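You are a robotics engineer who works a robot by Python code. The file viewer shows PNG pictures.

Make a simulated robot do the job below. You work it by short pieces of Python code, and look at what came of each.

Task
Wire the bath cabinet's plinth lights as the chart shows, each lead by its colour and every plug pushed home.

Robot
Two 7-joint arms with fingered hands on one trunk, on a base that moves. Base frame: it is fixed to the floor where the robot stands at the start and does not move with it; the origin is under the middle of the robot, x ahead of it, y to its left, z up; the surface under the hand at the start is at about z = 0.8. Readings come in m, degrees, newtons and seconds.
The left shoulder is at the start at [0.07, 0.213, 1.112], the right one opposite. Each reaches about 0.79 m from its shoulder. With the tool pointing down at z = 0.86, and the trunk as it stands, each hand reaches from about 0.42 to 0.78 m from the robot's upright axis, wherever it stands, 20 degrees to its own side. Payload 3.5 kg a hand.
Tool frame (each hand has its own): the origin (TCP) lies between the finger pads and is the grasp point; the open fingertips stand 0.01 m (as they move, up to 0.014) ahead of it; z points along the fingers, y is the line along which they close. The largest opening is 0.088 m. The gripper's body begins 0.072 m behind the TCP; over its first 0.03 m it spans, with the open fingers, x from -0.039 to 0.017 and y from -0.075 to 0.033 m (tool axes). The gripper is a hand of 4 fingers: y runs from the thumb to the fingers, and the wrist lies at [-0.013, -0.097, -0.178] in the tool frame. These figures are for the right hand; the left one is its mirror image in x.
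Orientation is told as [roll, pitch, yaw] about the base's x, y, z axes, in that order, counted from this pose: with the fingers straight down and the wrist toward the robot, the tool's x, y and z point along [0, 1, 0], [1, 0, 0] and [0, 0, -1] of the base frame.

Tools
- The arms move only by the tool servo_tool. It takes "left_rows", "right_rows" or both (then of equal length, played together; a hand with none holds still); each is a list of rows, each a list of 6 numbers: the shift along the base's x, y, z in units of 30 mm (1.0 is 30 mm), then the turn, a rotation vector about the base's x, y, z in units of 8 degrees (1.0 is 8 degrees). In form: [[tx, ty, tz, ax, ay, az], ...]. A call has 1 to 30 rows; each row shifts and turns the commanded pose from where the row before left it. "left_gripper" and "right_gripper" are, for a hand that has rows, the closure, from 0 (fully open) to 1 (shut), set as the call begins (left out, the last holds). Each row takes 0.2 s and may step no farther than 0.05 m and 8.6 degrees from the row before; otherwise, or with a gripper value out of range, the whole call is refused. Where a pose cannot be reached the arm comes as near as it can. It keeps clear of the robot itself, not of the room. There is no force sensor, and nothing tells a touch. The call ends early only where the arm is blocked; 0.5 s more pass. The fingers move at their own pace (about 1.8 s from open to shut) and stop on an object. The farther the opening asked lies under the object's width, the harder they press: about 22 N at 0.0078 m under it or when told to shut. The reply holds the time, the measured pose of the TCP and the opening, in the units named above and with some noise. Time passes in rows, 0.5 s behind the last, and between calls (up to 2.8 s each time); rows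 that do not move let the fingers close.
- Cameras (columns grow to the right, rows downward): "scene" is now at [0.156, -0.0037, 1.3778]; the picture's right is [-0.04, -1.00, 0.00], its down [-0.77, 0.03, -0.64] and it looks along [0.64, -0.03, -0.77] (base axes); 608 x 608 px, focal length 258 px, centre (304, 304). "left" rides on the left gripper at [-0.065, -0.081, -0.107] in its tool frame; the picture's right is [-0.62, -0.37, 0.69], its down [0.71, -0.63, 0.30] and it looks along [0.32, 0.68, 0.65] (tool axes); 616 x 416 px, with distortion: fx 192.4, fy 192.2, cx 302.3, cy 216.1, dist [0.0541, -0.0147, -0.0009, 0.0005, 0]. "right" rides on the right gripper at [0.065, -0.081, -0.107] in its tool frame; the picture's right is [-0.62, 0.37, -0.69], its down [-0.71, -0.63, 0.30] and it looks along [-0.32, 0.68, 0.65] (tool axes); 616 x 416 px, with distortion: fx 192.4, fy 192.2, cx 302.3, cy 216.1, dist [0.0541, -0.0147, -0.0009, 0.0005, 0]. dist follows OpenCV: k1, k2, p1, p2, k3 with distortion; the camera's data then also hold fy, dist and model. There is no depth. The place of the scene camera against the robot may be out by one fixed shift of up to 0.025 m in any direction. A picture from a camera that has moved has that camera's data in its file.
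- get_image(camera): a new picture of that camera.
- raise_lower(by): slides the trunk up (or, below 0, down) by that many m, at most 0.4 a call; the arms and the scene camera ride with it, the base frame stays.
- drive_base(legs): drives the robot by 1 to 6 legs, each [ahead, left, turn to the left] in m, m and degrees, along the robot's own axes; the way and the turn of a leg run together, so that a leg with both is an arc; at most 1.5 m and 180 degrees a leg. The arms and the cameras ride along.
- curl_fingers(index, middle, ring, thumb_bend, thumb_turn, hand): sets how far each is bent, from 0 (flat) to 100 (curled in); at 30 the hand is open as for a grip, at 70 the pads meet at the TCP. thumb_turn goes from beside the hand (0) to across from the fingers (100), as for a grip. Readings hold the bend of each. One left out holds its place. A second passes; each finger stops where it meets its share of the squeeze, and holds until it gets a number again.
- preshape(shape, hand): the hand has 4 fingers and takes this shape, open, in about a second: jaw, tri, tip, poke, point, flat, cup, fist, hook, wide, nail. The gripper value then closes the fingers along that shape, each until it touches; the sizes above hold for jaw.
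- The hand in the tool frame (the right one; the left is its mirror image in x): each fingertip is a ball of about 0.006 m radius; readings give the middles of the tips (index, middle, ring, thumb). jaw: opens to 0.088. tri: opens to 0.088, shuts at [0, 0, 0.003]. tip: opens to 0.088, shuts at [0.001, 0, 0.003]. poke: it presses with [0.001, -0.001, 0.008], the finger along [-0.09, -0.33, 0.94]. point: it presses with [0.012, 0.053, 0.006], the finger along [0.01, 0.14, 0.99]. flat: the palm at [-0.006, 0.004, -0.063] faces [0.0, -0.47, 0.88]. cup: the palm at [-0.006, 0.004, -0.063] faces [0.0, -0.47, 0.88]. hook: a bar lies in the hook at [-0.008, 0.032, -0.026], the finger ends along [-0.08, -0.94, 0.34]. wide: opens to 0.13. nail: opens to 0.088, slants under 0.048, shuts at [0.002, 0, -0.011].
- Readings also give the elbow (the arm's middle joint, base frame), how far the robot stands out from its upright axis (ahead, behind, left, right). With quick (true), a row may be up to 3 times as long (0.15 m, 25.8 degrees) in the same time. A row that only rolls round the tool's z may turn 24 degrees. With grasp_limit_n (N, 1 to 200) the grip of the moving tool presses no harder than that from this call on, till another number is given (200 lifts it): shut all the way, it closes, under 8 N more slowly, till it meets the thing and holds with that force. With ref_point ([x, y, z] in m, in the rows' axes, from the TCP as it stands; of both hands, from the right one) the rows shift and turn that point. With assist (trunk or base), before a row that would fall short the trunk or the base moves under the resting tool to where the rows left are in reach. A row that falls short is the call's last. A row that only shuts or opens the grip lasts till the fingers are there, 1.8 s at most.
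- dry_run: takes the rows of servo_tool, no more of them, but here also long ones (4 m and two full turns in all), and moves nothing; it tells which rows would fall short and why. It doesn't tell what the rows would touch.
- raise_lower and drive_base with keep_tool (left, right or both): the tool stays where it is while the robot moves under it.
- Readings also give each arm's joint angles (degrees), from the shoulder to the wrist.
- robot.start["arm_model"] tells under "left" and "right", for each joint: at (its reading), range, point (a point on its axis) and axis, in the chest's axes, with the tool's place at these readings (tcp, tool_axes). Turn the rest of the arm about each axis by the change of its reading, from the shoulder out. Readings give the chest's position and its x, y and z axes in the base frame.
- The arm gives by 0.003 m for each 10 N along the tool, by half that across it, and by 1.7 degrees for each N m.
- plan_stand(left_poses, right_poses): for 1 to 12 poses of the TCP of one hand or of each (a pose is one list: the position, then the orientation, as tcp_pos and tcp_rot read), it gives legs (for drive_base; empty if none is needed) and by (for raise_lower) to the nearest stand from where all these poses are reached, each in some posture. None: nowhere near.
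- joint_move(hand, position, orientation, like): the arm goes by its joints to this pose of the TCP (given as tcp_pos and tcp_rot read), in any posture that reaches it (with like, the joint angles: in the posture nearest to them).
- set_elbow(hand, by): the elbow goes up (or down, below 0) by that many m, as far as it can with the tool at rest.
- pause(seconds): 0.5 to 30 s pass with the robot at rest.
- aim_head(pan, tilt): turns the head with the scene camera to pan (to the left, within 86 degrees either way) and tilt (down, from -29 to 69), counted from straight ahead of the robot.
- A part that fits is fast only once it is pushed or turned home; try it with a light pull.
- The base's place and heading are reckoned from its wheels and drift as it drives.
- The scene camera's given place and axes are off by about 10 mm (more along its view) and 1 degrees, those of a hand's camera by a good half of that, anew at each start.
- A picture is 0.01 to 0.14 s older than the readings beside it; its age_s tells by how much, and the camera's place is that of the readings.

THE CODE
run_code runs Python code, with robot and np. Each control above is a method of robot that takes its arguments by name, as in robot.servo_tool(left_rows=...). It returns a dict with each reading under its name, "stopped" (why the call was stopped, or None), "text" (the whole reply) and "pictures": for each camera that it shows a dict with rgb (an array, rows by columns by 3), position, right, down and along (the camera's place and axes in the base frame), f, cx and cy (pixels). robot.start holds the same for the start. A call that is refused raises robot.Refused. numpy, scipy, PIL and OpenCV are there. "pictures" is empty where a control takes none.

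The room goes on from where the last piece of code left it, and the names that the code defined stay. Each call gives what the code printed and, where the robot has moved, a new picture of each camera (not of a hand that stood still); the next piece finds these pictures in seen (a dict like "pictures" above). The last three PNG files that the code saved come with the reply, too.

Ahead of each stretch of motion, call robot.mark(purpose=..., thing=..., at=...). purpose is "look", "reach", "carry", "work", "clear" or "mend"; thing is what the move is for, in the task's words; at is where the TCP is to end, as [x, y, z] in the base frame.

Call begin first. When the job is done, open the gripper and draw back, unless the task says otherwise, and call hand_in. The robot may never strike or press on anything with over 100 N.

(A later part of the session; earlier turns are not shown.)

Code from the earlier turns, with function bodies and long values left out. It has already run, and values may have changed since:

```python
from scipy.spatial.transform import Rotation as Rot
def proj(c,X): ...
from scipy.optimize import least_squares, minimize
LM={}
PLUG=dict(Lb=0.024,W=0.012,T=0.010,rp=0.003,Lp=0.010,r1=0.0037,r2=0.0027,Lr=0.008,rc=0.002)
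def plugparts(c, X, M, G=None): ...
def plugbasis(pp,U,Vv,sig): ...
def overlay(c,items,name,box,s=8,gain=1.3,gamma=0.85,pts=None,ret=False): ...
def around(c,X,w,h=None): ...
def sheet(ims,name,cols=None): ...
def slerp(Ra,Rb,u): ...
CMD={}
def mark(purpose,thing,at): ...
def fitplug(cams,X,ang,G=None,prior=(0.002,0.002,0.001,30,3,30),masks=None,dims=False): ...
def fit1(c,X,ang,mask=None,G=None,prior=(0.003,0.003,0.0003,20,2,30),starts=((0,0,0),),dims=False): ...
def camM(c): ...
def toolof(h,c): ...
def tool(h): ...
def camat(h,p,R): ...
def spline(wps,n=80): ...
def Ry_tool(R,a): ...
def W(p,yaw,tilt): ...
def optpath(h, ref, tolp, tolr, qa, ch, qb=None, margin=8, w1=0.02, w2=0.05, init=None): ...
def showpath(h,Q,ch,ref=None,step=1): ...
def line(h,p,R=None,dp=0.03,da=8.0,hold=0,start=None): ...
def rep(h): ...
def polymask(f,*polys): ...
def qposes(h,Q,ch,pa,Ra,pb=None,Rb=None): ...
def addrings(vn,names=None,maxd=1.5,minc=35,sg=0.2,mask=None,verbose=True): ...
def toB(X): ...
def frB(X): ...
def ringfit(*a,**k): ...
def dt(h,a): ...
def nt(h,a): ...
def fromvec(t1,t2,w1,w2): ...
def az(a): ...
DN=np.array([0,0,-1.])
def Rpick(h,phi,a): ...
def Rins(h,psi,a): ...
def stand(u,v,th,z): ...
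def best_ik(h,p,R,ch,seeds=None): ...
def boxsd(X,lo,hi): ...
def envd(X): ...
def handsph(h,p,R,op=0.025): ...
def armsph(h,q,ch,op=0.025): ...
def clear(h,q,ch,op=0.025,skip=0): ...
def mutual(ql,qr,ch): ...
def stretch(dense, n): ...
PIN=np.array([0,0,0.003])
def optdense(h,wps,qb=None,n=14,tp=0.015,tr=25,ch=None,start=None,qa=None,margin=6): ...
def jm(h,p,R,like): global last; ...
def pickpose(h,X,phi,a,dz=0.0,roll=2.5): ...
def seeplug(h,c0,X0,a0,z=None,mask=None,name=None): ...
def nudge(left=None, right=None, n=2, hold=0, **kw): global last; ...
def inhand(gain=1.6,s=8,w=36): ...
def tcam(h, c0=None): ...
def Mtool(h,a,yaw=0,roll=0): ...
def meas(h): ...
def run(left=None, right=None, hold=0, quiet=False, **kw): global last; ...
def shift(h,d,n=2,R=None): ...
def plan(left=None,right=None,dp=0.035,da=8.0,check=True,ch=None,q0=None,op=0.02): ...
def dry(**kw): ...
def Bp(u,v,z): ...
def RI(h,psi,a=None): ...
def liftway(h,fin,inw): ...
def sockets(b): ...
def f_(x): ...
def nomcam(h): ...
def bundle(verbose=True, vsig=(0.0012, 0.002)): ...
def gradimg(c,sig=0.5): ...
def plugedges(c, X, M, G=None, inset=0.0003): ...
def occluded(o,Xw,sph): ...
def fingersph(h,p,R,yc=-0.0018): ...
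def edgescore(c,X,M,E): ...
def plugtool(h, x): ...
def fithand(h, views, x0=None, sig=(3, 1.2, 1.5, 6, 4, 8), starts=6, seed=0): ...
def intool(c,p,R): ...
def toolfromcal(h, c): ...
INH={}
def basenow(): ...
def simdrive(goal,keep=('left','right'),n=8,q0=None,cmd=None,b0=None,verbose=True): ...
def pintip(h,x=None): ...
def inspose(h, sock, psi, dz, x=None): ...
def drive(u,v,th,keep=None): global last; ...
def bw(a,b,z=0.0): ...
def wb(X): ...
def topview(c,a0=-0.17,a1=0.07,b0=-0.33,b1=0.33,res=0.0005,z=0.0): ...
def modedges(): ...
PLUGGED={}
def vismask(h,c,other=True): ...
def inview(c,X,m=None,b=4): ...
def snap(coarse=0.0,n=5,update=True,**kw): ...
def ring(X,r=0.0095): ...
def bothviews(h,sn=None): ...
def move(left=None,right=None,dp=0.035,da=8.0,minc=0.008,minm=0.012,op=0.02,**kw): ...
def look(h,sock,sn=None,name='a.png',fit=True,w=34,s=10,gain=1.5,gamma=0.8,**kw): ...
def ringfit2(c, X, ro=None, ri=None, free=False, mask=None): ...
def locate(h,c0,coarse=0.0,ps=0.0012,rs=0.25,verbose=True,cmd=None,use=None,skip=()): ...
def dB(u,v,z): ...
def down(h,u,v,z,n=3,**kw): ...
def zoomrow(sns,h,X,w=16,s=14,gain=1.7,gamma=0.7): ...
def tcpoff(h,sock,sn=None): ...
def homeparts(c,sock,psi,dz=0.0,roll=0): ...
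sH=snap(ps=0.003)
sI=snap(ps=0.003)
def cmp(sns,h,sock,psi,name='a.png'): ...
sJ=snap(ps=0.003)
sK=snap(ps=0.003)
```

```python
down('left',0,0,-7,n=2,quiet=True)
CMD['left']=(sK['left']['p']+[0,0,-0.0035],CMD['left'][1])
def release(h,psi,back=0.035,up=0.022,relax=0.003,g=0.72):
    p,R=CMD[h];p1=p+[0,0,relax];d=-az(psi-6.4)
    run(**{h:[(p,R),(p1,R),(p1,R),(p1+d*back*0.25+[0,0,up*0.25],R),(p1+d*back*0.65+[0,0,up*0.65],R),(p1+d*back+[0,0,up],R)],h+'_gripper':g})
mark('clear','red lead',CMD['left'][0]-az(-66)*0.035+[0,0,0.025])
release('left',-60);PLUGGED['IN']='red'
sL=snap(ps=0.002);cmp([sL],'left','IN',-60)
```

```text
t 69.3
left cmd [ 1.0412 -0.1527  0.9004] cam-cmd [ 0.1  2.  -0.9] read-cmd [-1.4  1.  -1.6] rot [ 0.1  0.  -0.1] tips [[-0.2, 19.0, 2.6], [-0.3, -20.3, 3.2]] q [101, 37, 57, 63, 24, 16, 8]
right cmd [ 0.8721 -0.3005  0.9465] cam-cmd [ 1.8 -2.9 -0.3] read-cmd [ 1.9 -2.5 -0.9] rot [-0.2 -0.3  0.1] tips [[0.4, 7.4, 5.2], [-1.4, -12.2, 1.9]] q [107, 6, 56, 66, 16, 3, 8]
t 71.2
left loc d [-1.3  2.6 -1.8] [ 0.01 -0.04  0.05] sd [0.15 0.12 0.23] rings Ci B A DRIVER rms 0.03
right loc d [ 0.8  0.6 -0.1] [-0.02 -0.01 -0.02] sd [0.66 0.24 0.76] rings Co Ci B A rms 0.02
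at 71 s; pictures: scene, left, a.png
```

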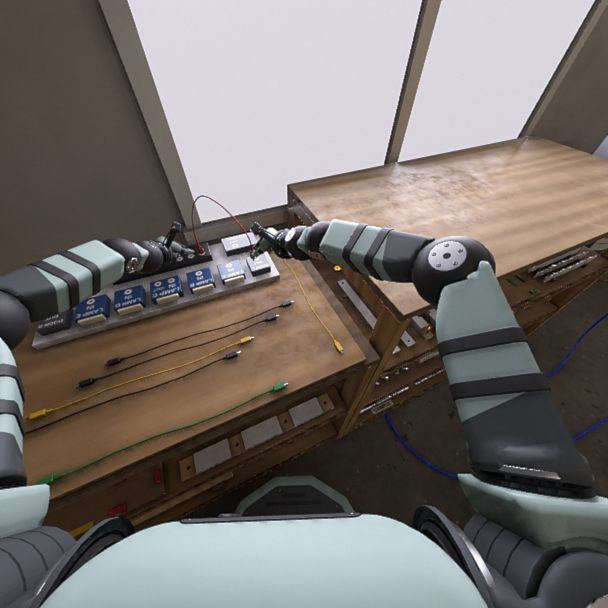

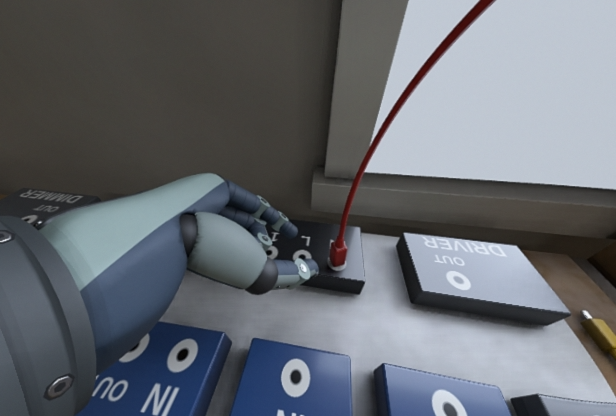

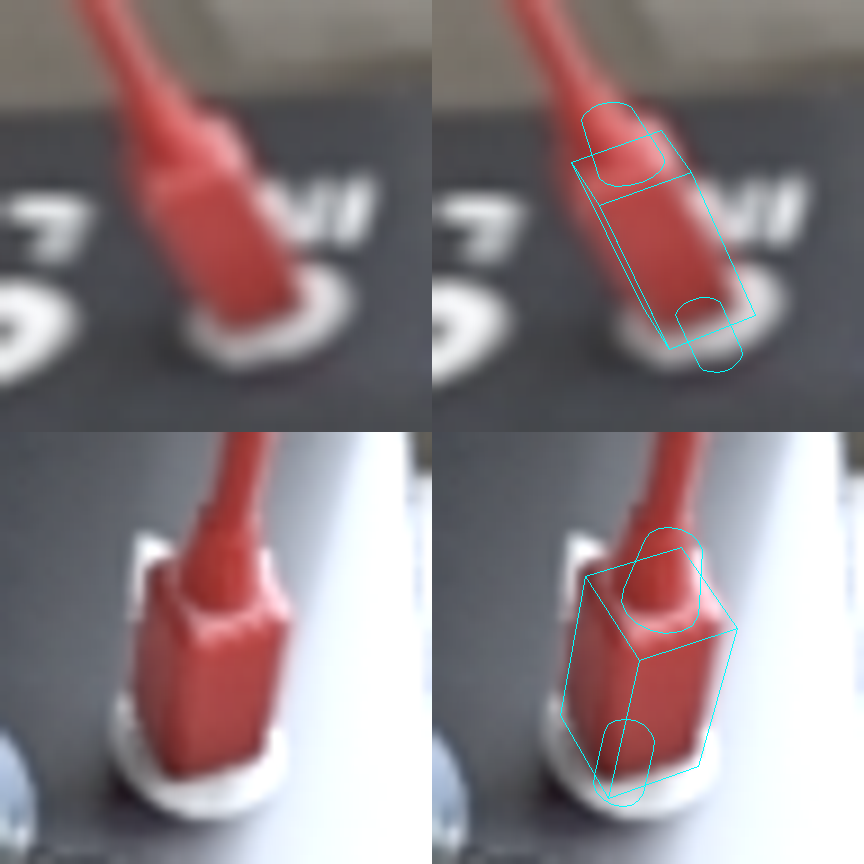

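```python
def seatpose(sock,x):
    # x: du,dv,gap (mm), lean u, lean v, roll (deg)
    M0=np.array([DN,az(x[5]-6.4),np.cross(DN,az(x[5]-6.4))]).T
    M=Rot.from_rotvec(frB(np.radians([-x[4],x[3],0]))).as_matrix()@M0
    return LM[sock]+dB(x[0],x[1],x[2])-M[:,0]*PLUG['Lb']/2,M
def redmap(c,col='red'):
    I=np.asarray(c['rgb'],float)
    return {'red':I[...,0]-(I[...,1]+I[...,2])/2,'yellow':(I[...,0]+I[...,1])/2-I[...,2],'green':I[...,1]-(I[...,0]+I[...,2])/2,'orange':I[...,0]-I[...,2]}[col]
def fitseat(sock,cams,roll0,col='red',dims=False):
    x0=np.r_[0,0,1,0,0,roll0,[PLUG['Lb']*1000,PLUG['W']*1000] if dims else []];W_=[]
    for c in cams:
        pp=plugparts(c,*seatpose(sock,x0));a=np.vstack([pp['box'],pp['rel']]);U,Vv=np.meshgrid(np.arange(int(a[:,0].min())-5,int(a[:,0].max())+6),np.arange(int(a[:,1].min())-1,int(a[:,1].max())+6))
        W_.append((U.ravel().astype(float),Vv.ravel().astype(float),redmap(c,col)[Vv,U].ravel()))
    def G_(x): return dict(PLUG,Lb=x[6]/1000,W=x[7]/1000,T=x[7]/1000) if dims else PLUG
    def ps_(x):
        X,M=seatpose(sock,x);return X-M[:,0]*(G_(x)['Lb']-PLUG['Lb'])/2,M
    def f(x):
        o=[]
        for c,(U,Vv,I) in zip(cams,W_):
            B=plugbasis(plugparts(c,*ps_(x),G_(x)),U,Vv,0.9);A=np.stack(B[:-2]+[B[-1],np.ones(len(U))],1);k=np.linalg.solve(A.T@A+np.eye(A.shape[1])*1e-2,A.T@I);o.append((A@k-I)/4)
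        return np.r_[np.concatenate(o),x[:2]/0.15]
    def J(x):
        f0=f(x);return np.stack([(f(x+np.eye(len(x))[i]*0.03)-f0)/0.03 for i in range(len(x))],1)
    s=least_squares(f,x0,J,max_nfev=30);return s.x,ps_(s.x),G_(s.x)
cams=[sL[h]['c'] for h in('left','right')];ims=[]
for dm in(False,True):
    x,(X,M),G=fitseat('IN',cams,-55,dims=dm);print(x.round(2))
    ims+=[overlay(c,[plugparts(c,X,M,G)],'',around(c,X,22),8,gain=1.3,ret=True) for c in cams]
sheet(ims,'a.png')
```

```text
[  0.07   0.76   2.39   0.46   1.18 -58.66]
[ -0.52   0.58   2.97   1.84   1.51 -56.93  23.47  10.33]
at 71 s; pictures: a.png
```

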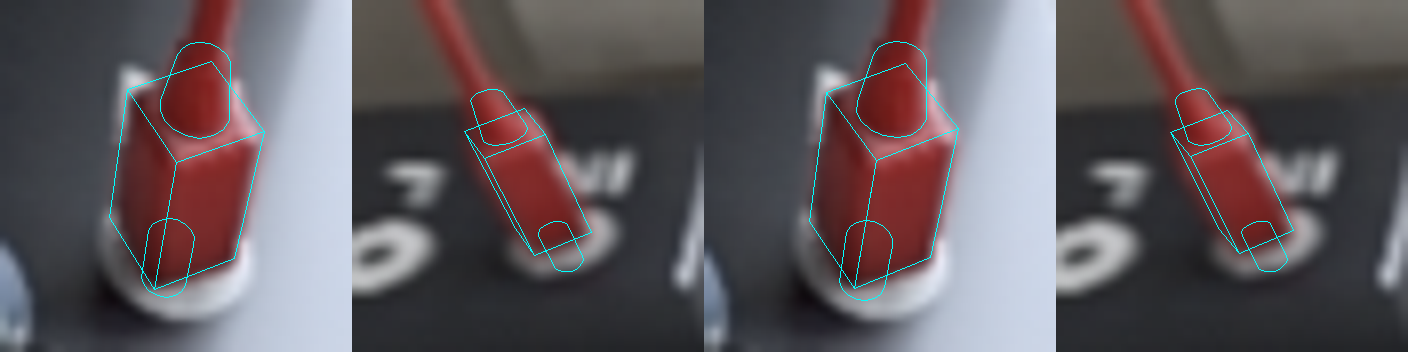

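```python
mark('clear','red lead',Bp(0.885,-0.01,0.95))
ok=move(left=[(CMD['left'][0]+dB(-30,20,35),CMD['left'][1]),(Bp(0.885,-0.01,0.95),RI('left',-80))])
if ok:
    q,ch=simdrive((0.237,-0.03,16,1.096))
    PS=plan(right=[inspose('right','DRIVER',45,0.028)],ch=ch,q0=q)
```

```text
left rows 7 ikerr [0.    0.001] clear (0.044, 'mods', 7, 1) end (0.092, 'mods', 7) q [119, 67, 55, 109, 26, 19, -7] min [100, 36, 55, 62, 23, 16, -7] max [119, 67, 57, 109, 30, 23, 9]
mutual (0.152, 4)
every row is in reach
left cmd [ 0.8784 -0.1086  0.95  ] cam-cmd [ 2.8 -4.3  1.5] read-cmd [ 1.1 -4.   4.5] rot [-0.   0.4  0. ] tips [[-0.2, 19.0, 2.6], [-0.3, -19.2, 3.1]] q [118, 67, 56, 110, 27, 19, -6]
right cmd [ 0.8729 -0.2999  0.9464] cam-cmd [ 1.  -3.4 -0.3] read-cmd [ 1.  -3.  -0.9] rot [-0.2 -0.3  0.2] tips [[0.4, 7.4, 5.2], [-1.4, -12.2, 1.9]] q [106, 6, 56, 65, 16, 3, 8]
t 73.8
 drive left err 0.0 (0.092, 'mods', 7, np.float64(0.0)) [101.   3.  66.  63.  18.  -3.  -5.]
 drive right err 0.0 (0.087, 'mods', 7, np.float64(0.0)) [130.  69.  39. 107.  26.  22.  -0.]
right rows 6 ikerr [0.    0.001] clear (0.048, 'mods', 7, 6) end (0.048, 'mods', 7) q [103, 33, 47, 53, 26, 10, 17] min [103, 33, 39, 53, 24, 10, 0] max [130, 69, 47, 107, 26, 22, 17]
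mutual (0.153, 5)
at 74 s; pictures: scene, left
```

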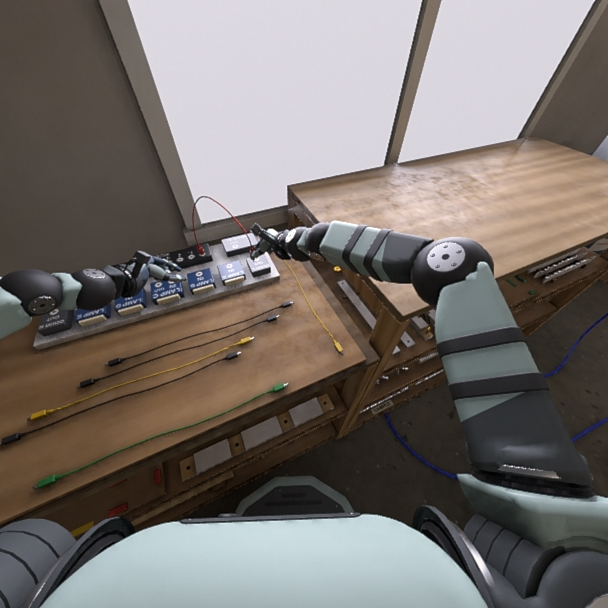

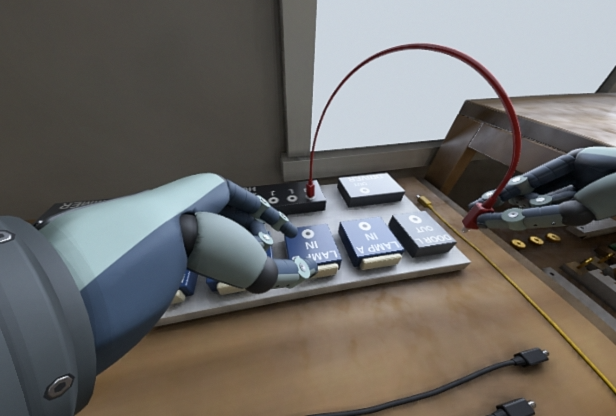

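```python
OFF=np.array([0.0015,-0.0027,0.0003])  # reported minus true
_drive=drive
def drive(u,v,th,keep='both'):
    old=dict(CMD);r=_drive(u,v,th,keep)
    for h in CMD:
        if keep in('both',h): CMD[h]=old[h]
        else: CMD[h]=(CMD[h][0]-OFF,CMD[h][1])
    return r
def refit(h,name='a.png',sig=(2,0.9,1.2,4,3,6),w=26,s=11,gain=1.6,gamma=0.8,ret=False):
    vs=[v for v in bothviews(h) if inview(v,PIN,b=20)[0][0]]
    x,sc=fithand(h,vs,x0=INH[h],sig=sig,starts=5);print(h,'in hand',x.round(1),round(sc),'tip',(pintip(h,x)[0]*1000).round(1),'was',(pintip(h)[0]*1000).round(1))
    X,M=plugtool(h,x);ims=[overlay(c,[plugparts(c,X,M)],'',around(c,X-M[:,0]*0.003,w),s,gain=gain,gamma=gamma,ret=True) for c in vs]
    if ret: return x,ims
    sheet(ims,name);return x
sM0=snap(ps=0.002)
mark('carry','red lead',LM['DRIVER']+[0,0,0.018])
drive(0.237,-0.03,16)
sM=snap(0.008,ps=0.002);x=refit('right')
```

```text
left loc d [ 0.5 -1.7  2.4] [-0.08  0.2   0.17] sd [0.59 0.51 0.77] rings A DOORL L DRIVER rms 0.05
right loc d [-0.  -0.2 -0.6] [ 0.05 -0.12  0.05] sd [0.25 0.14 0.28] rings Co Ci B A R DIM h4 h3 h2 h1 L DRIVER rms 0.03
drive [ 0.003 -0.   ] 38.0 t 79.9 stopped None [ 0.24  -0.032 15.2    1.096]
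  left moved [ 0.3 -7.9 -0.4] [-0.1 -0.1 -0.5] q [101.9, 4.1, 67.9, 66.3, 19.1, -0.6, -5.6]
  right moved [-2.  -7.3 -0. ] [ 0.  -0.2 -0.2] q [131.9, 71.4, 38.9, 109.1, 26.2, 23.0, -1.5]
left loc d [-0.  -0.5  0.9] [-0.1  -0.02  0.02] sd [0.5  0.47 0.61] rings A DOORL L DRIVER rms 0.02
right loc d [-1.2 -0.9 -0.5] [ 0.05 -0.08  0.26] sd [0.25 0.14 0.28] rings Co Ci B A R DIM h4 h3 h2 h1 L DRIVER rms 0.03
right in hand [ 5.  -0.   1.6 42.3 -0.2 -1.6] -247 tip [-18.6  -0.1  22. ] was [-17.4  -0.4  22. ]
at 80 s; pictures: scene, right, left, a.png
```

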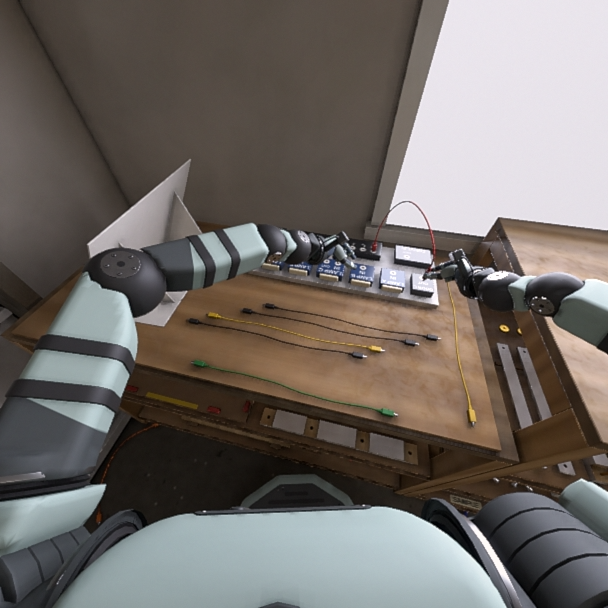

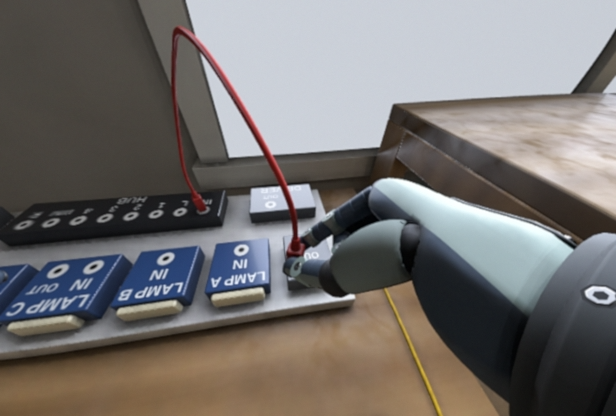

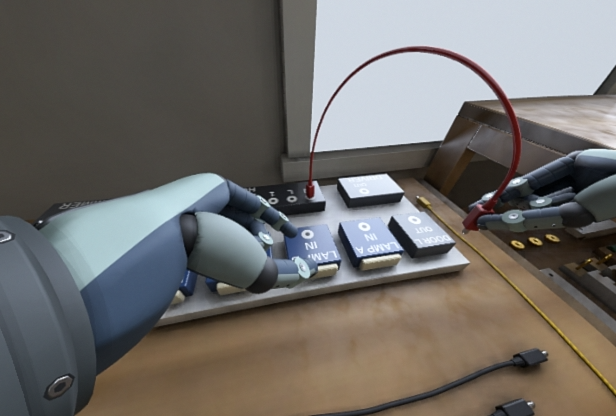

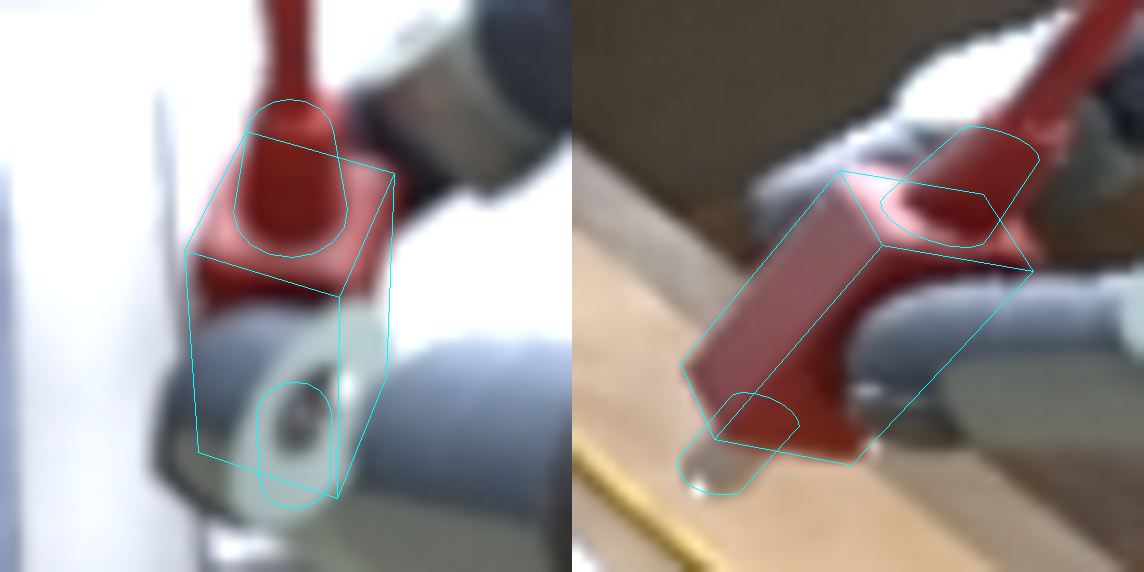

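```python
INH['right']=x
def hoverway(h,sock,psi,dz=0.026,lift=0.025):
    t=inspose(h,sock,psi,dz);p,R=CMD[h];m=t[0]*0.65+p*0.35;m[2]=max(t[0][2]+lift,m[2])
    return [(m,slerp(R,t[1],0.75)),t]
if move(right=hoverway('right','DRIVER',45)):
    sN=snap(ps=0.002);xl=look('right','DRIVER',fit=False,w=30,s=11)
```

```text
right rows 6 ikerr [0.    0.001] clear (0.046, 'mods', 7, 6) end (0.046, 'mods', 7) q [104, 35, 47, 58, 25, 14, 18] min [104, 35, 39, 58, 25, 14, 0] max [131, 69, 47, 109, 26, 24, 18]
mutual (0.144, 6)
every row is in reach
left cmd [ 0.8789 -0.1108  0.9534] cam-cmd [ 0.7 -3.8 -0.7] read-cmd [-0.4 -5.4 -0.3] rot [-0.  -0.1 -0.5] tips [[-0.2, 19.0, 2.6], [-0.3, -19.2, 3.1]] q [102, 4, 68, 67, 19, 0, -6]
right cmd [ 1.0399 -0.2958  0.9126] cam-cmd [-1.5 -4.1  0.5] read-cmd [-1.1 -4.9  1.6] rot [-0.2 -0.2 -0.5] tips [[1.5, 4.5, 3.9], [0.8, -14.0, 3.3]] q [106, 36, 45, 61, 24, 15, 19]
t 82.4
left loc d [-0.6  1.9 -0.2] [-0.03 -0.06  0.04] sd [0.53 0.52 0.61] rings A DOORL h1 L DRIVER rms 0.05
right loc d [0. 0. 0.] [0. 0. 0.] sd [2. 2. 2.] rings  rms 0.0
prior [ 5.  -0.   1.6 42.3 -0.2 -1.6] tip-socket (u,v,z) mm [ 0.  0. 26.] lean deg [-0. -0.]
fit [ 5.  -0.   1.6 42.3 -0.2 -1.6] tip-socket (u,v,z) mm [ 0.  0. 26.] lean deg [-0. -0.]
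at 83 s; pictures: scene, right, a.png
```

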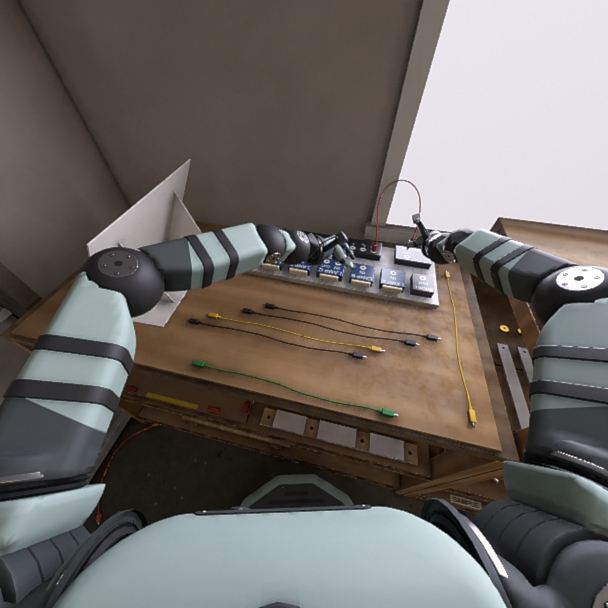

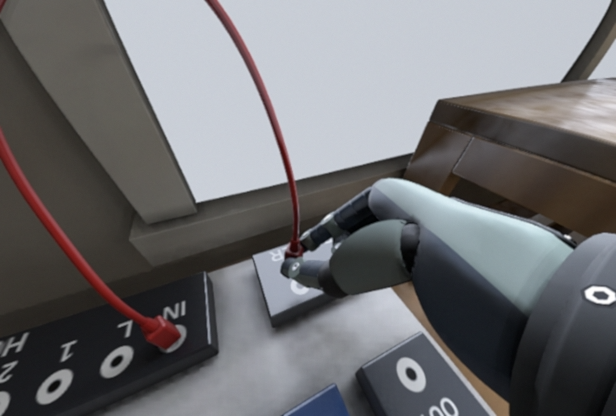

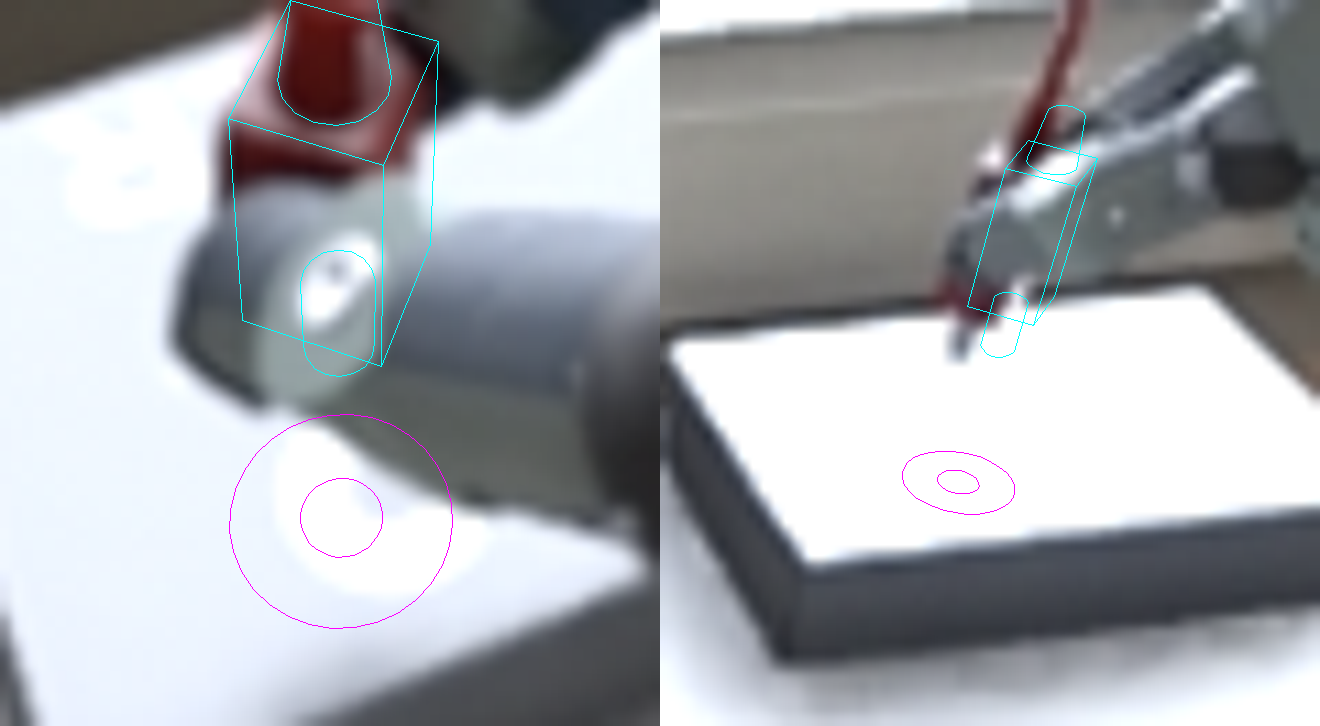

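```python
sN=snap(0.008,ps=0.002);xl=look('right','DRIVER',fit=True,w=30,s=11,gain=1.1,gamma=1.0)
```

```text
left loc d [-0.1  0.1 -0.1] [-0.03 -0.03  0.  ] sd [0.54 0.51 0.59] rings A DOORL h1 L DRIVER rms 0.04
right loc d [-0.5  4.9  0. ] [ 0.06 -0.01  0.03] sd [0.26 0.26 0.29] rings DOORL h1 L rms 0.01
prior [ 5.  -0.   1.6 42.3 -0.2 -1.6] tip-socket (u,v,z) mm [-1.06  4.87 26.01] lean deg [0.  0.1]
fit [ 6.  -0.8  2.1 45.4 -2.2  5.3] tip-socket (u,v,z) mm [-0.85  7.52 25.25] lean deg [0.7 3.7]
at 83 s; pictures: a.png
```

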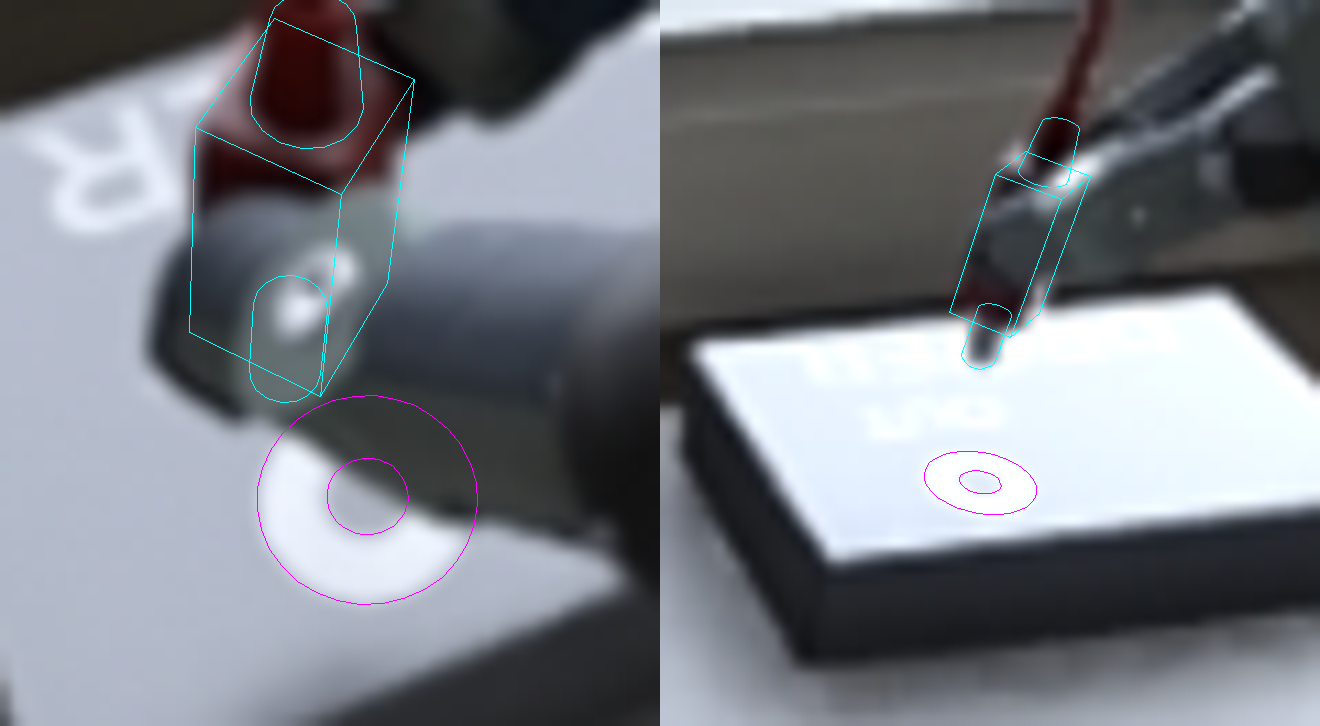

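```python
ims=[overlay(tcam('right',s_['right']['c']),[plugparts(tcam('right'),*plugtool('right',INH['right']))],'',(279,218,315,270),12,gain=1.4,gamma=0.75,ret=True) for s_ in(sM,sN)]
c=sN['left']['c'];p,R=CMD['right'];X,M=plugtool('right',INH['right'])
ims.append(overlay(c,[plugparts(c,p+R@X,R@M),proj(c,ring(LM['DRIVER'],0.0091))],'',around(c,LM['DRIVER']+[0,0,0.03],18,26),12,gain=1.0,gamma=1.0,ret=True))
sheet(ims,'a.png')
a=np.asarray(c['rgb'],float).mean(2);u,v=proj(c,LM['DRIVER']).round().astype(int);print(u,v,proj(c,LM['DRIVER']));print(a[v-4:v+5,u-8:u+9].round(0))
print([(o[0],(o[1]-proj(c,LM[o[0]])).round(2),round(o[2],2)) for o in sN['left']['rings']])
```

```text
365 190 [364.655  190.3853]
[[238. 236. 229. 226. 225. 224. 224. 224. 225. 226. 226. 226. 227. 227. 227. 227. 227.]
 [223. 223. 223. 223. 224. 223. 224. 224. 224. 225. 225. 225. 226. 226. 226. 227. 227.]
 [223. 222. 223. 226. 233. 236. 237. 236. 236. 235. 229. 225. 224. 225. 225. 226. 226.]
 [222. 221. 224. 234. 244. 245. 239. 234. 237. 242. 241. 234. 226. 224. 225. 225. 226.]
 [221. 221. 225. 238. 246. 243. 223. 217. 219. 226. 240. 244. 236. 225. 224. 224. 224.]
 [220. 220. 221. 233. 244. 246. 236. 221. 216. 222. 239. 246. 241. 226. 223. 224. 224.]
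 [221. 220. 219. 221. 230. 239. 243. 243. 243. 244. 246. 244. 235. 223. 222. 223. 224.]
 [219. 218. 218. 217. 217. 220. 227. 233. 236. 237. 236. 231. 223. 221. 222. 224. 225.]
 [219. 217. 217. 216. 215. 214. 215. 216. 221. 222. 222. 221. 219. 221. 222. 222. 222.]]
[('A', array([-0.01,  0.02]), np.float64(0.14)), ('DOORL', array([ 0.03, -0.01]), np.float64(0.11)), ('h1', array([0.11, 0.01]), np.float64(0.15)), ('L', array([-0.03, -0.03]), np.float64(0.11)), ('DRIVER', array([-0.06,  0.02]), np.float64(0.12))]
at 83 s; pictures: a.png
```

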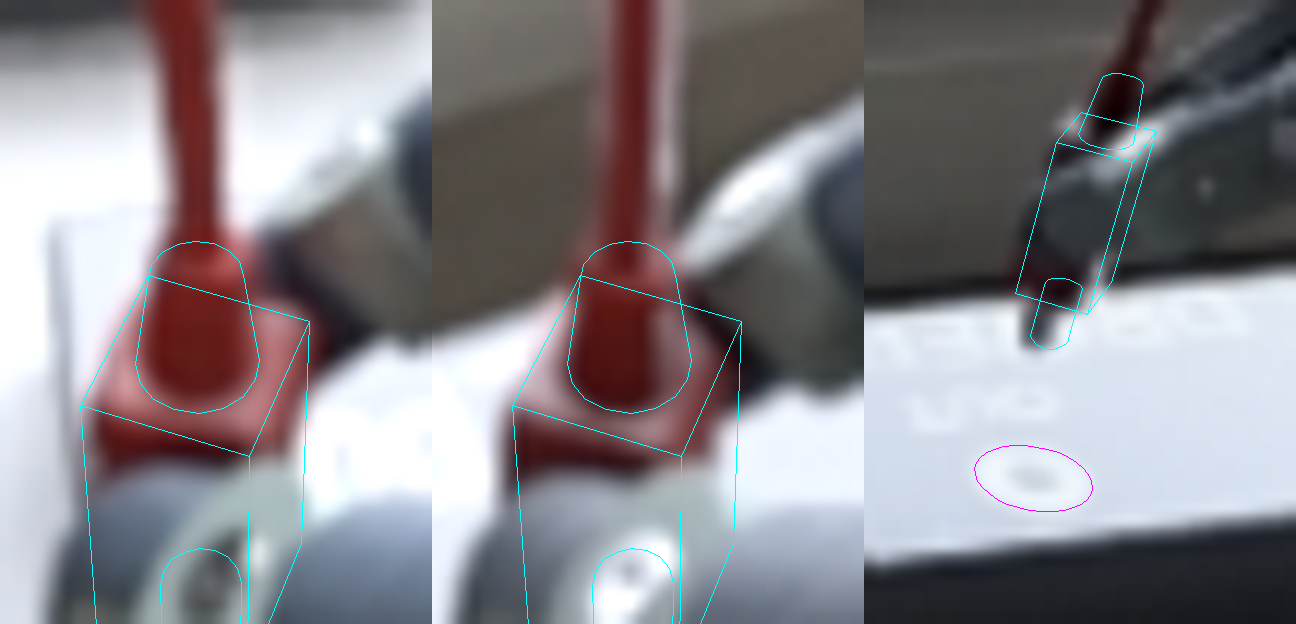

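```python
INH['right']=0.75*xl+0.25*INH['right']
def toins(h,sock,psi,dz,n=3,extra=(0,0),**kw):
    p,R=CMD[h];pt,Rt=inspose(h,sock,psi,dz);pt=pt+dB(extra[0],extra[1],0);d=pt-p;ps=[(p,R)]
    for t in {1:[1],2:[.7,1],3:[.45,.82,1],4:[.3,.62,.87,1]}[n]:
        k=min(1,t*1.5);ps.append((p+np.array([d[0],d[1],0])*k+[0,0,d[2]*t],slerp(R,Rt,k)))
    return run(**{h:ps},**kw)
toins('right','DRIVER',45,0.003)
sO=snap(0.004,ps=0.002);xl=look('right','DRIVER',fit=False,w=20,s=16,gain=1.1,gamma=1.0)
```

```text
left cmd [ 0.8782 -0.1088  0.9531] cam-cmd [ 1.2 -5.9 -0.4] read-cmd [ 0.3 -7.7  0. ] rot [ 0.   0.  -0.5] tips [[-0.2, 19.0, 2.6], [-0.3, -19.2, 3.1]] q [102, 4, 68, 67, 19, 0, -6]
right cmd [ 1.04   -0.2965  0.8904] cam-cmd [ -0.7 -10.5   1.6] read-cmd [ -1.1 -10.7   0.1] rot [-0.2 -0.2 -0.6] tips [[1.5, 4.5, 3.9], [-0.2, -13.6, 2.5]] q [104, 34, 43, 58, 23, 15, 18]
t 83.9
left loc d [-0.2 -0.3  0.1] [0.05 0.01 0.04] sd [0.6  0.58 0.7 ] rings A DOORL h1 L rms 0.04
right loc d [ 0.6 -0.5  0.1] [-0.01 -0.   -0.01] sd [0.21 0.34 0.35] rings DOORL L rms 0.0
prior [ 5.7 -0.6  2.  44.6 -1.7  3.6] tip-socket (u,v,z) mm [ 0.64 -0.47  3.1 ] lean deg [ 0. -0.]
fit [ 5.7 -0.6  2.  44.6 -1.7  3.6] tip-socket (u,v,z) mm [ 0.64 -0.47  3.1 ] lean deg [ 0. -0.]
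at 84 s; pictures: scene, right, a.png
```

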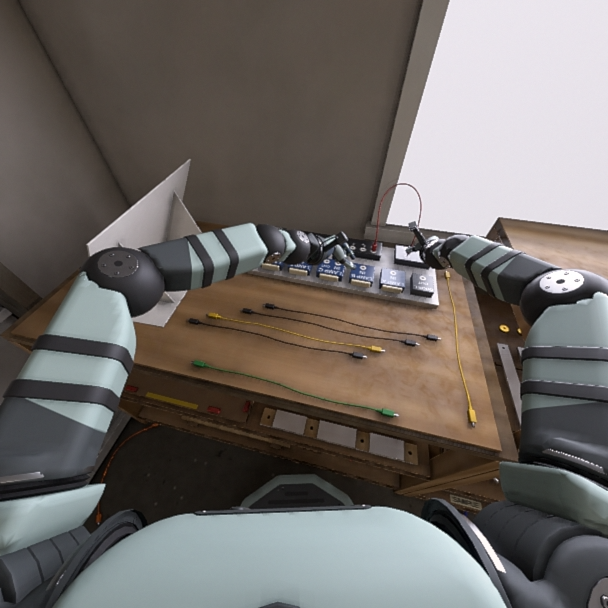

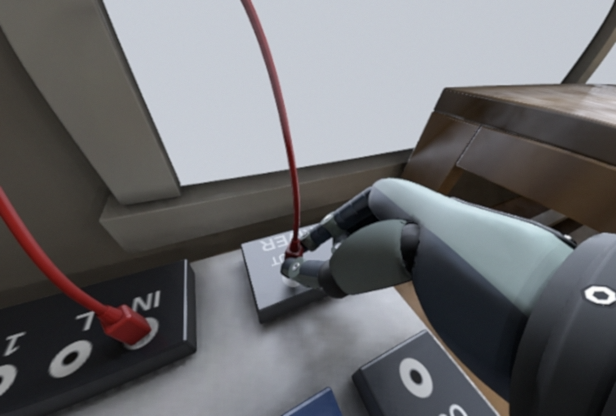

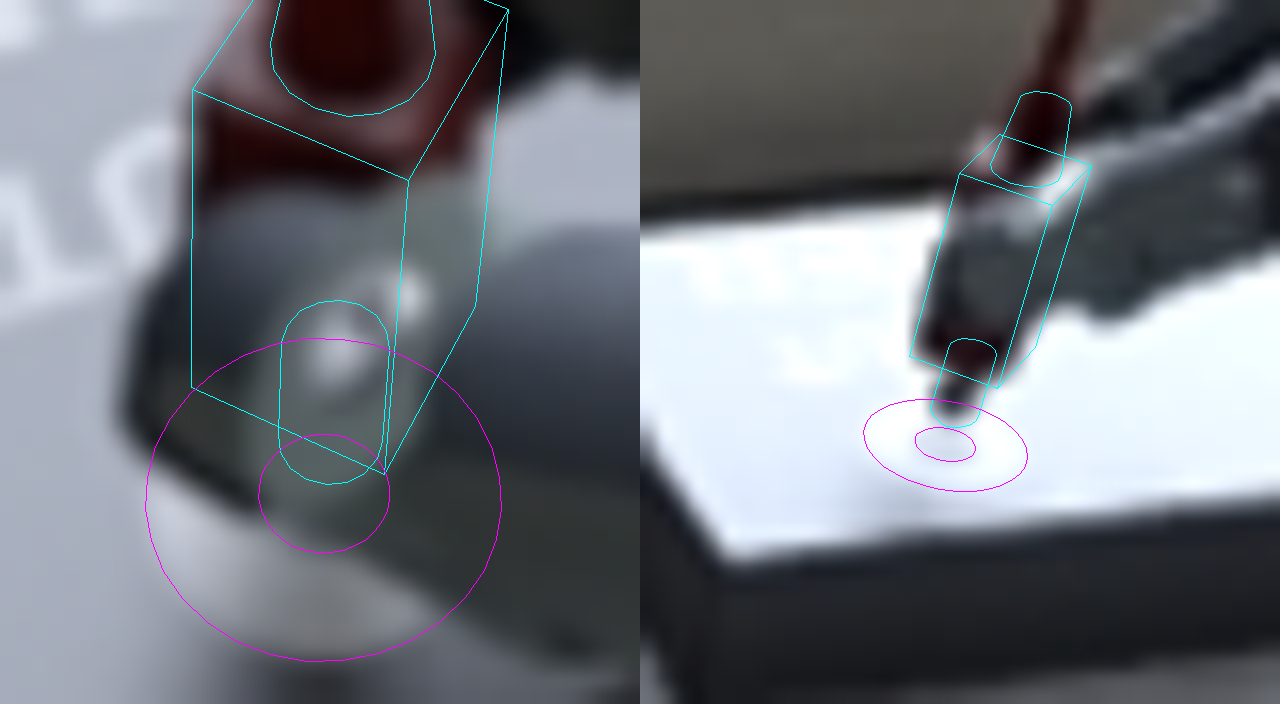

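```python
x,(X,M),G=fitseat('IN',[sO['right']['c'],sL['left']['c'],sN['right']['c']],-57);print('IN seat',x.round(2))
imA=overlay(sO['right']['c'],[plugparts(sO['right']['c'],X,M)],'',around(sO['right']['c'],X,36),8,gain=1.5,ret=True)
imB=overlay(sO['right']['c'],[],'',around(sO['right']['c'],X,36),8,gain=1.5,ret=True)
sheet([imA,imB],'b.png')
ZC={}
def press(h,sock,u,v,z,n=2,hold=0,guess=None,**kw):
    p0=CMD[h][0].copy();down(h,u,v,z,n=n,hold=hold,quiet=True,**kw);ZC[h]=ZC[h]+np.array([u,v,z])
    if guess is not None: CMD[h]=(np.r_[CMD[h][0][:2],p0[2]+guess/1000],CMD[h][1])
    sn=snap(0.003,ps=0.003,verbose=False);t=tcpoff(h,sock);tip=(wb(sn[h]['p']+sn[h]['R']@pintip(h)[0])-wb(LM[sock]))*1000
    print('cmd tcp',ZC[h].round(1),'true',t,'lag',(t-ZC[h]).round(1),'tip if rigid',tip.round(1),'rings',[o[0] for o in sn[h]['rings']],(np.array(last[h+'_fingertips'])[[0,3]]*1000).round(1).tolist());return sn
mark('work','red lead into DRIVER OUT',CMD['right'][0]+[0,0,-0.013])
ZC['right']=tcpoff('right','DRIVER')
s1=press('right','DRIVER',-0.7,0.3,-6.5,right_gripper=1.0,grasp_limit_n=18)
cmp([sO,s1],'right','DRIVER',45)
```

```text
IN seat [  0.09   0.4    2.65  -0.62   2.25 -67.05]
t 84.6
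cmd tcp [-2.6 -3.4 26. ] true [-3.4 -4.1 27.2] lag [-0.8 -0.7  1.2] tip if rigid [-0.9 -0.8 -2.2] rings ['DOORL', 'L'] [[2.0, 5.3, 4.1], [-0.6, -12.7, 3.2]]
at 85 s; pictures: scene, right, b.png, a.png
```

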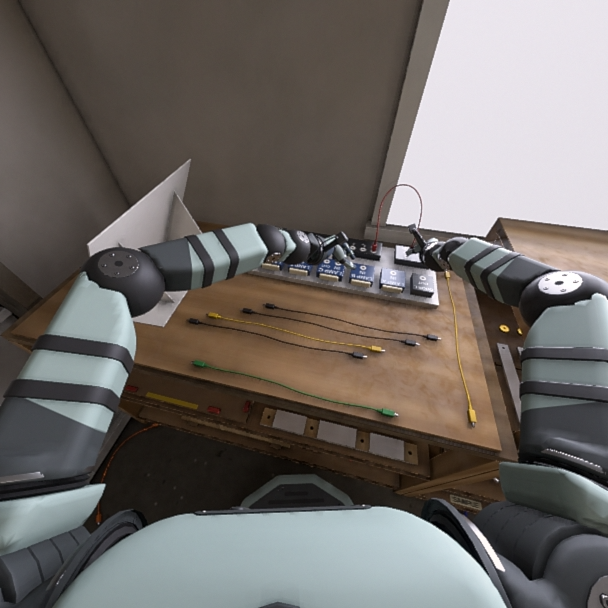

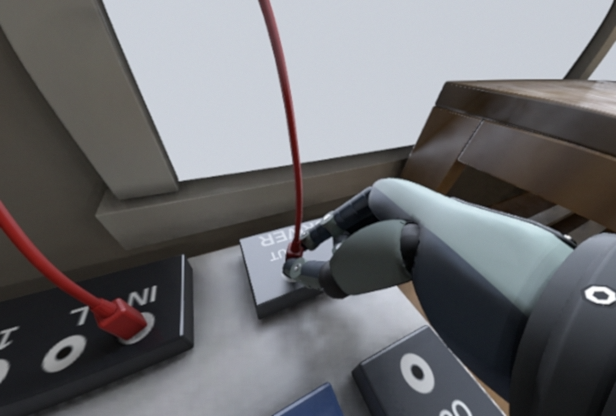

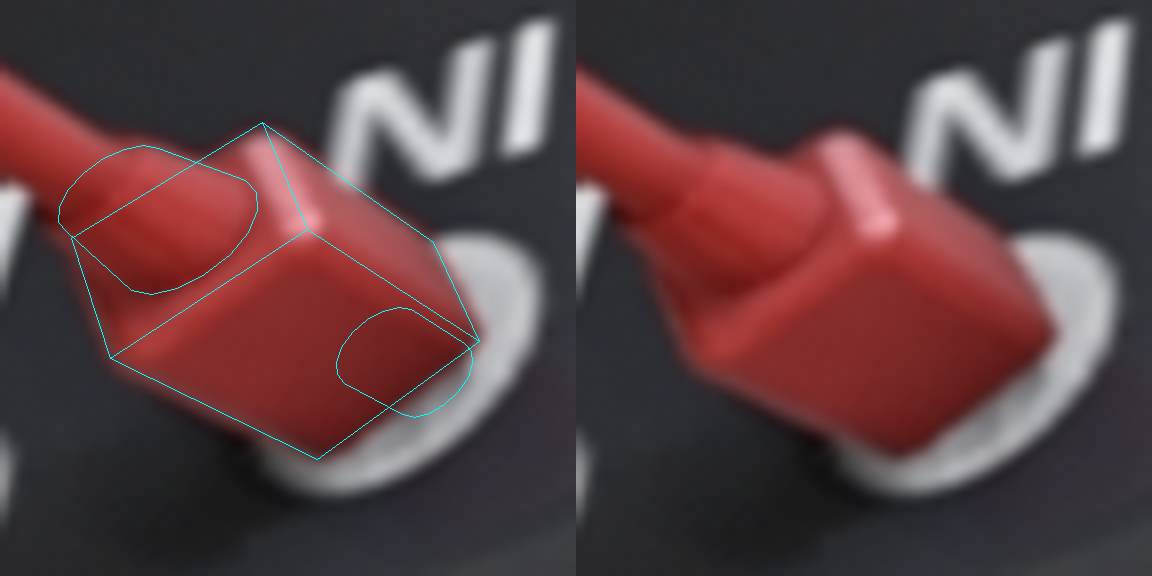

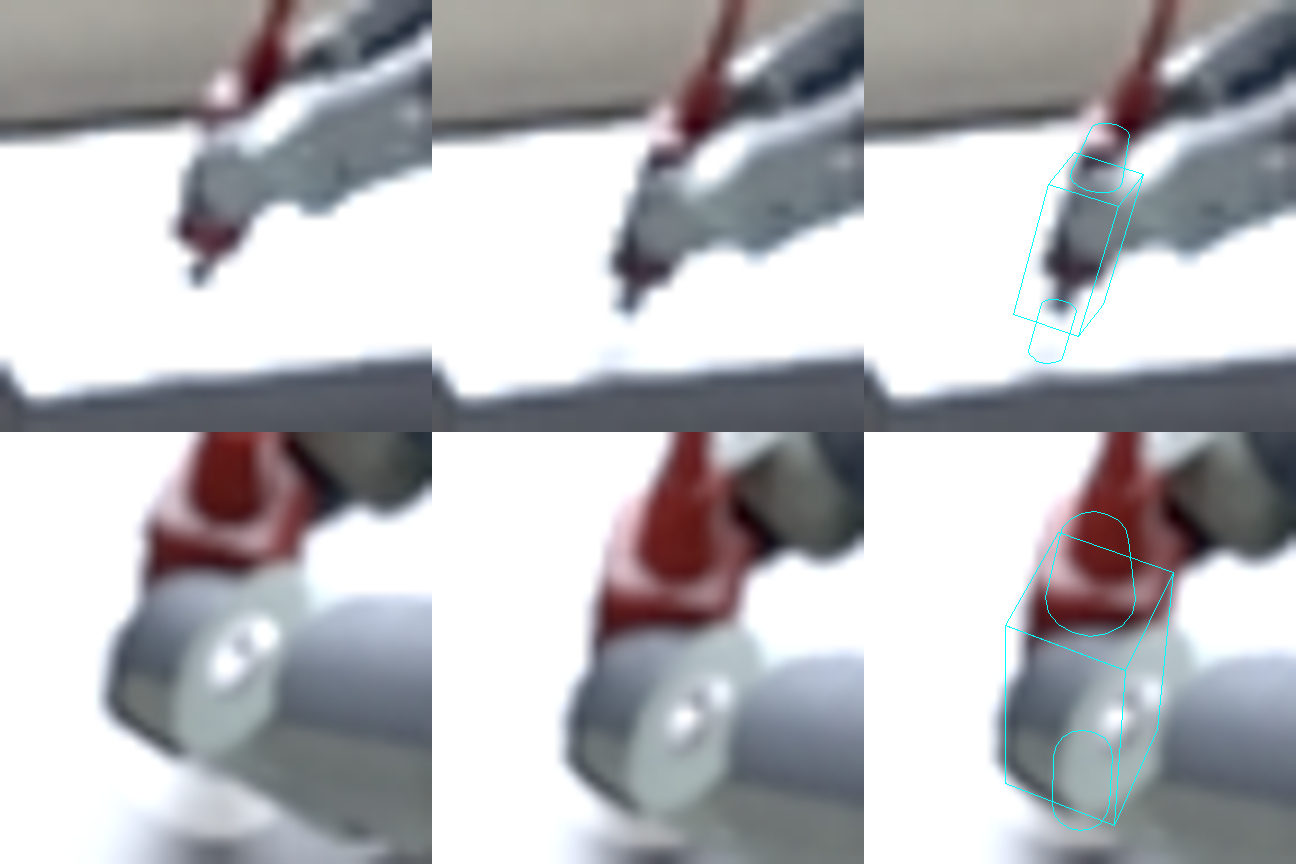

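```python
def cmp(sns,h,sock,psi,name='a.png',gain=1.3,gamma=0.8,gap=0.0026):
    ims=[];o='left' if h=='right' else 'right'
    for hh,w,s_ in((o,15,12),(h,20,9)):
        for sn in sns:
            c=sn[hh]['c'];ims.append(overlay(c,[],'',around(c,LM[sock]+[0,0,0.02],w),s_,gain=gain,gamma=gamma,ret=True))
        ims.append(overlay(c,[homeparts(c,sock,psi,gap)],'',around(c,LM[sock]+[0,0,0.02],w),s_,gain=gain,gamma=gamma,ret=True))
    sheet(ims,name,len(sns)+1)
s2=press('right','DRIVER',0.8,0.9,-4,guess=-2.8)
s3=press('right','DRIVER',0.2,0.2,-4,guess=-2.4)
cmp([s1,s2,s3],'right','DRIVER',45,gain=1.05,gamma=0.9)
```

```text
t 86.0
cmd tcp [-1.8 -2.5 22. ] true [-1.8 -3.3 23.6] lag [-0.  -0.8  1.6] tip if rigid [ 0.8 -0.  -5.7] rings ['DOORL', 'L'] [[4.1, 4.9, 4.4], [-0.1, -10.3, 1.5]]
t 87.9
cmd tcp [-1.6 -2.3 18. ] true [-0.7 -2.9 22.5] lag [ 0.9 -0.6  4.5] tip if rigid [ 1.9  0.4 -6.9] rings ['DOORL', 'L'] [[1.0, 8.2, 4.0], [1.1, -9.6, 0.5]]
at 88 s; pictures: scene, right, a.png
```

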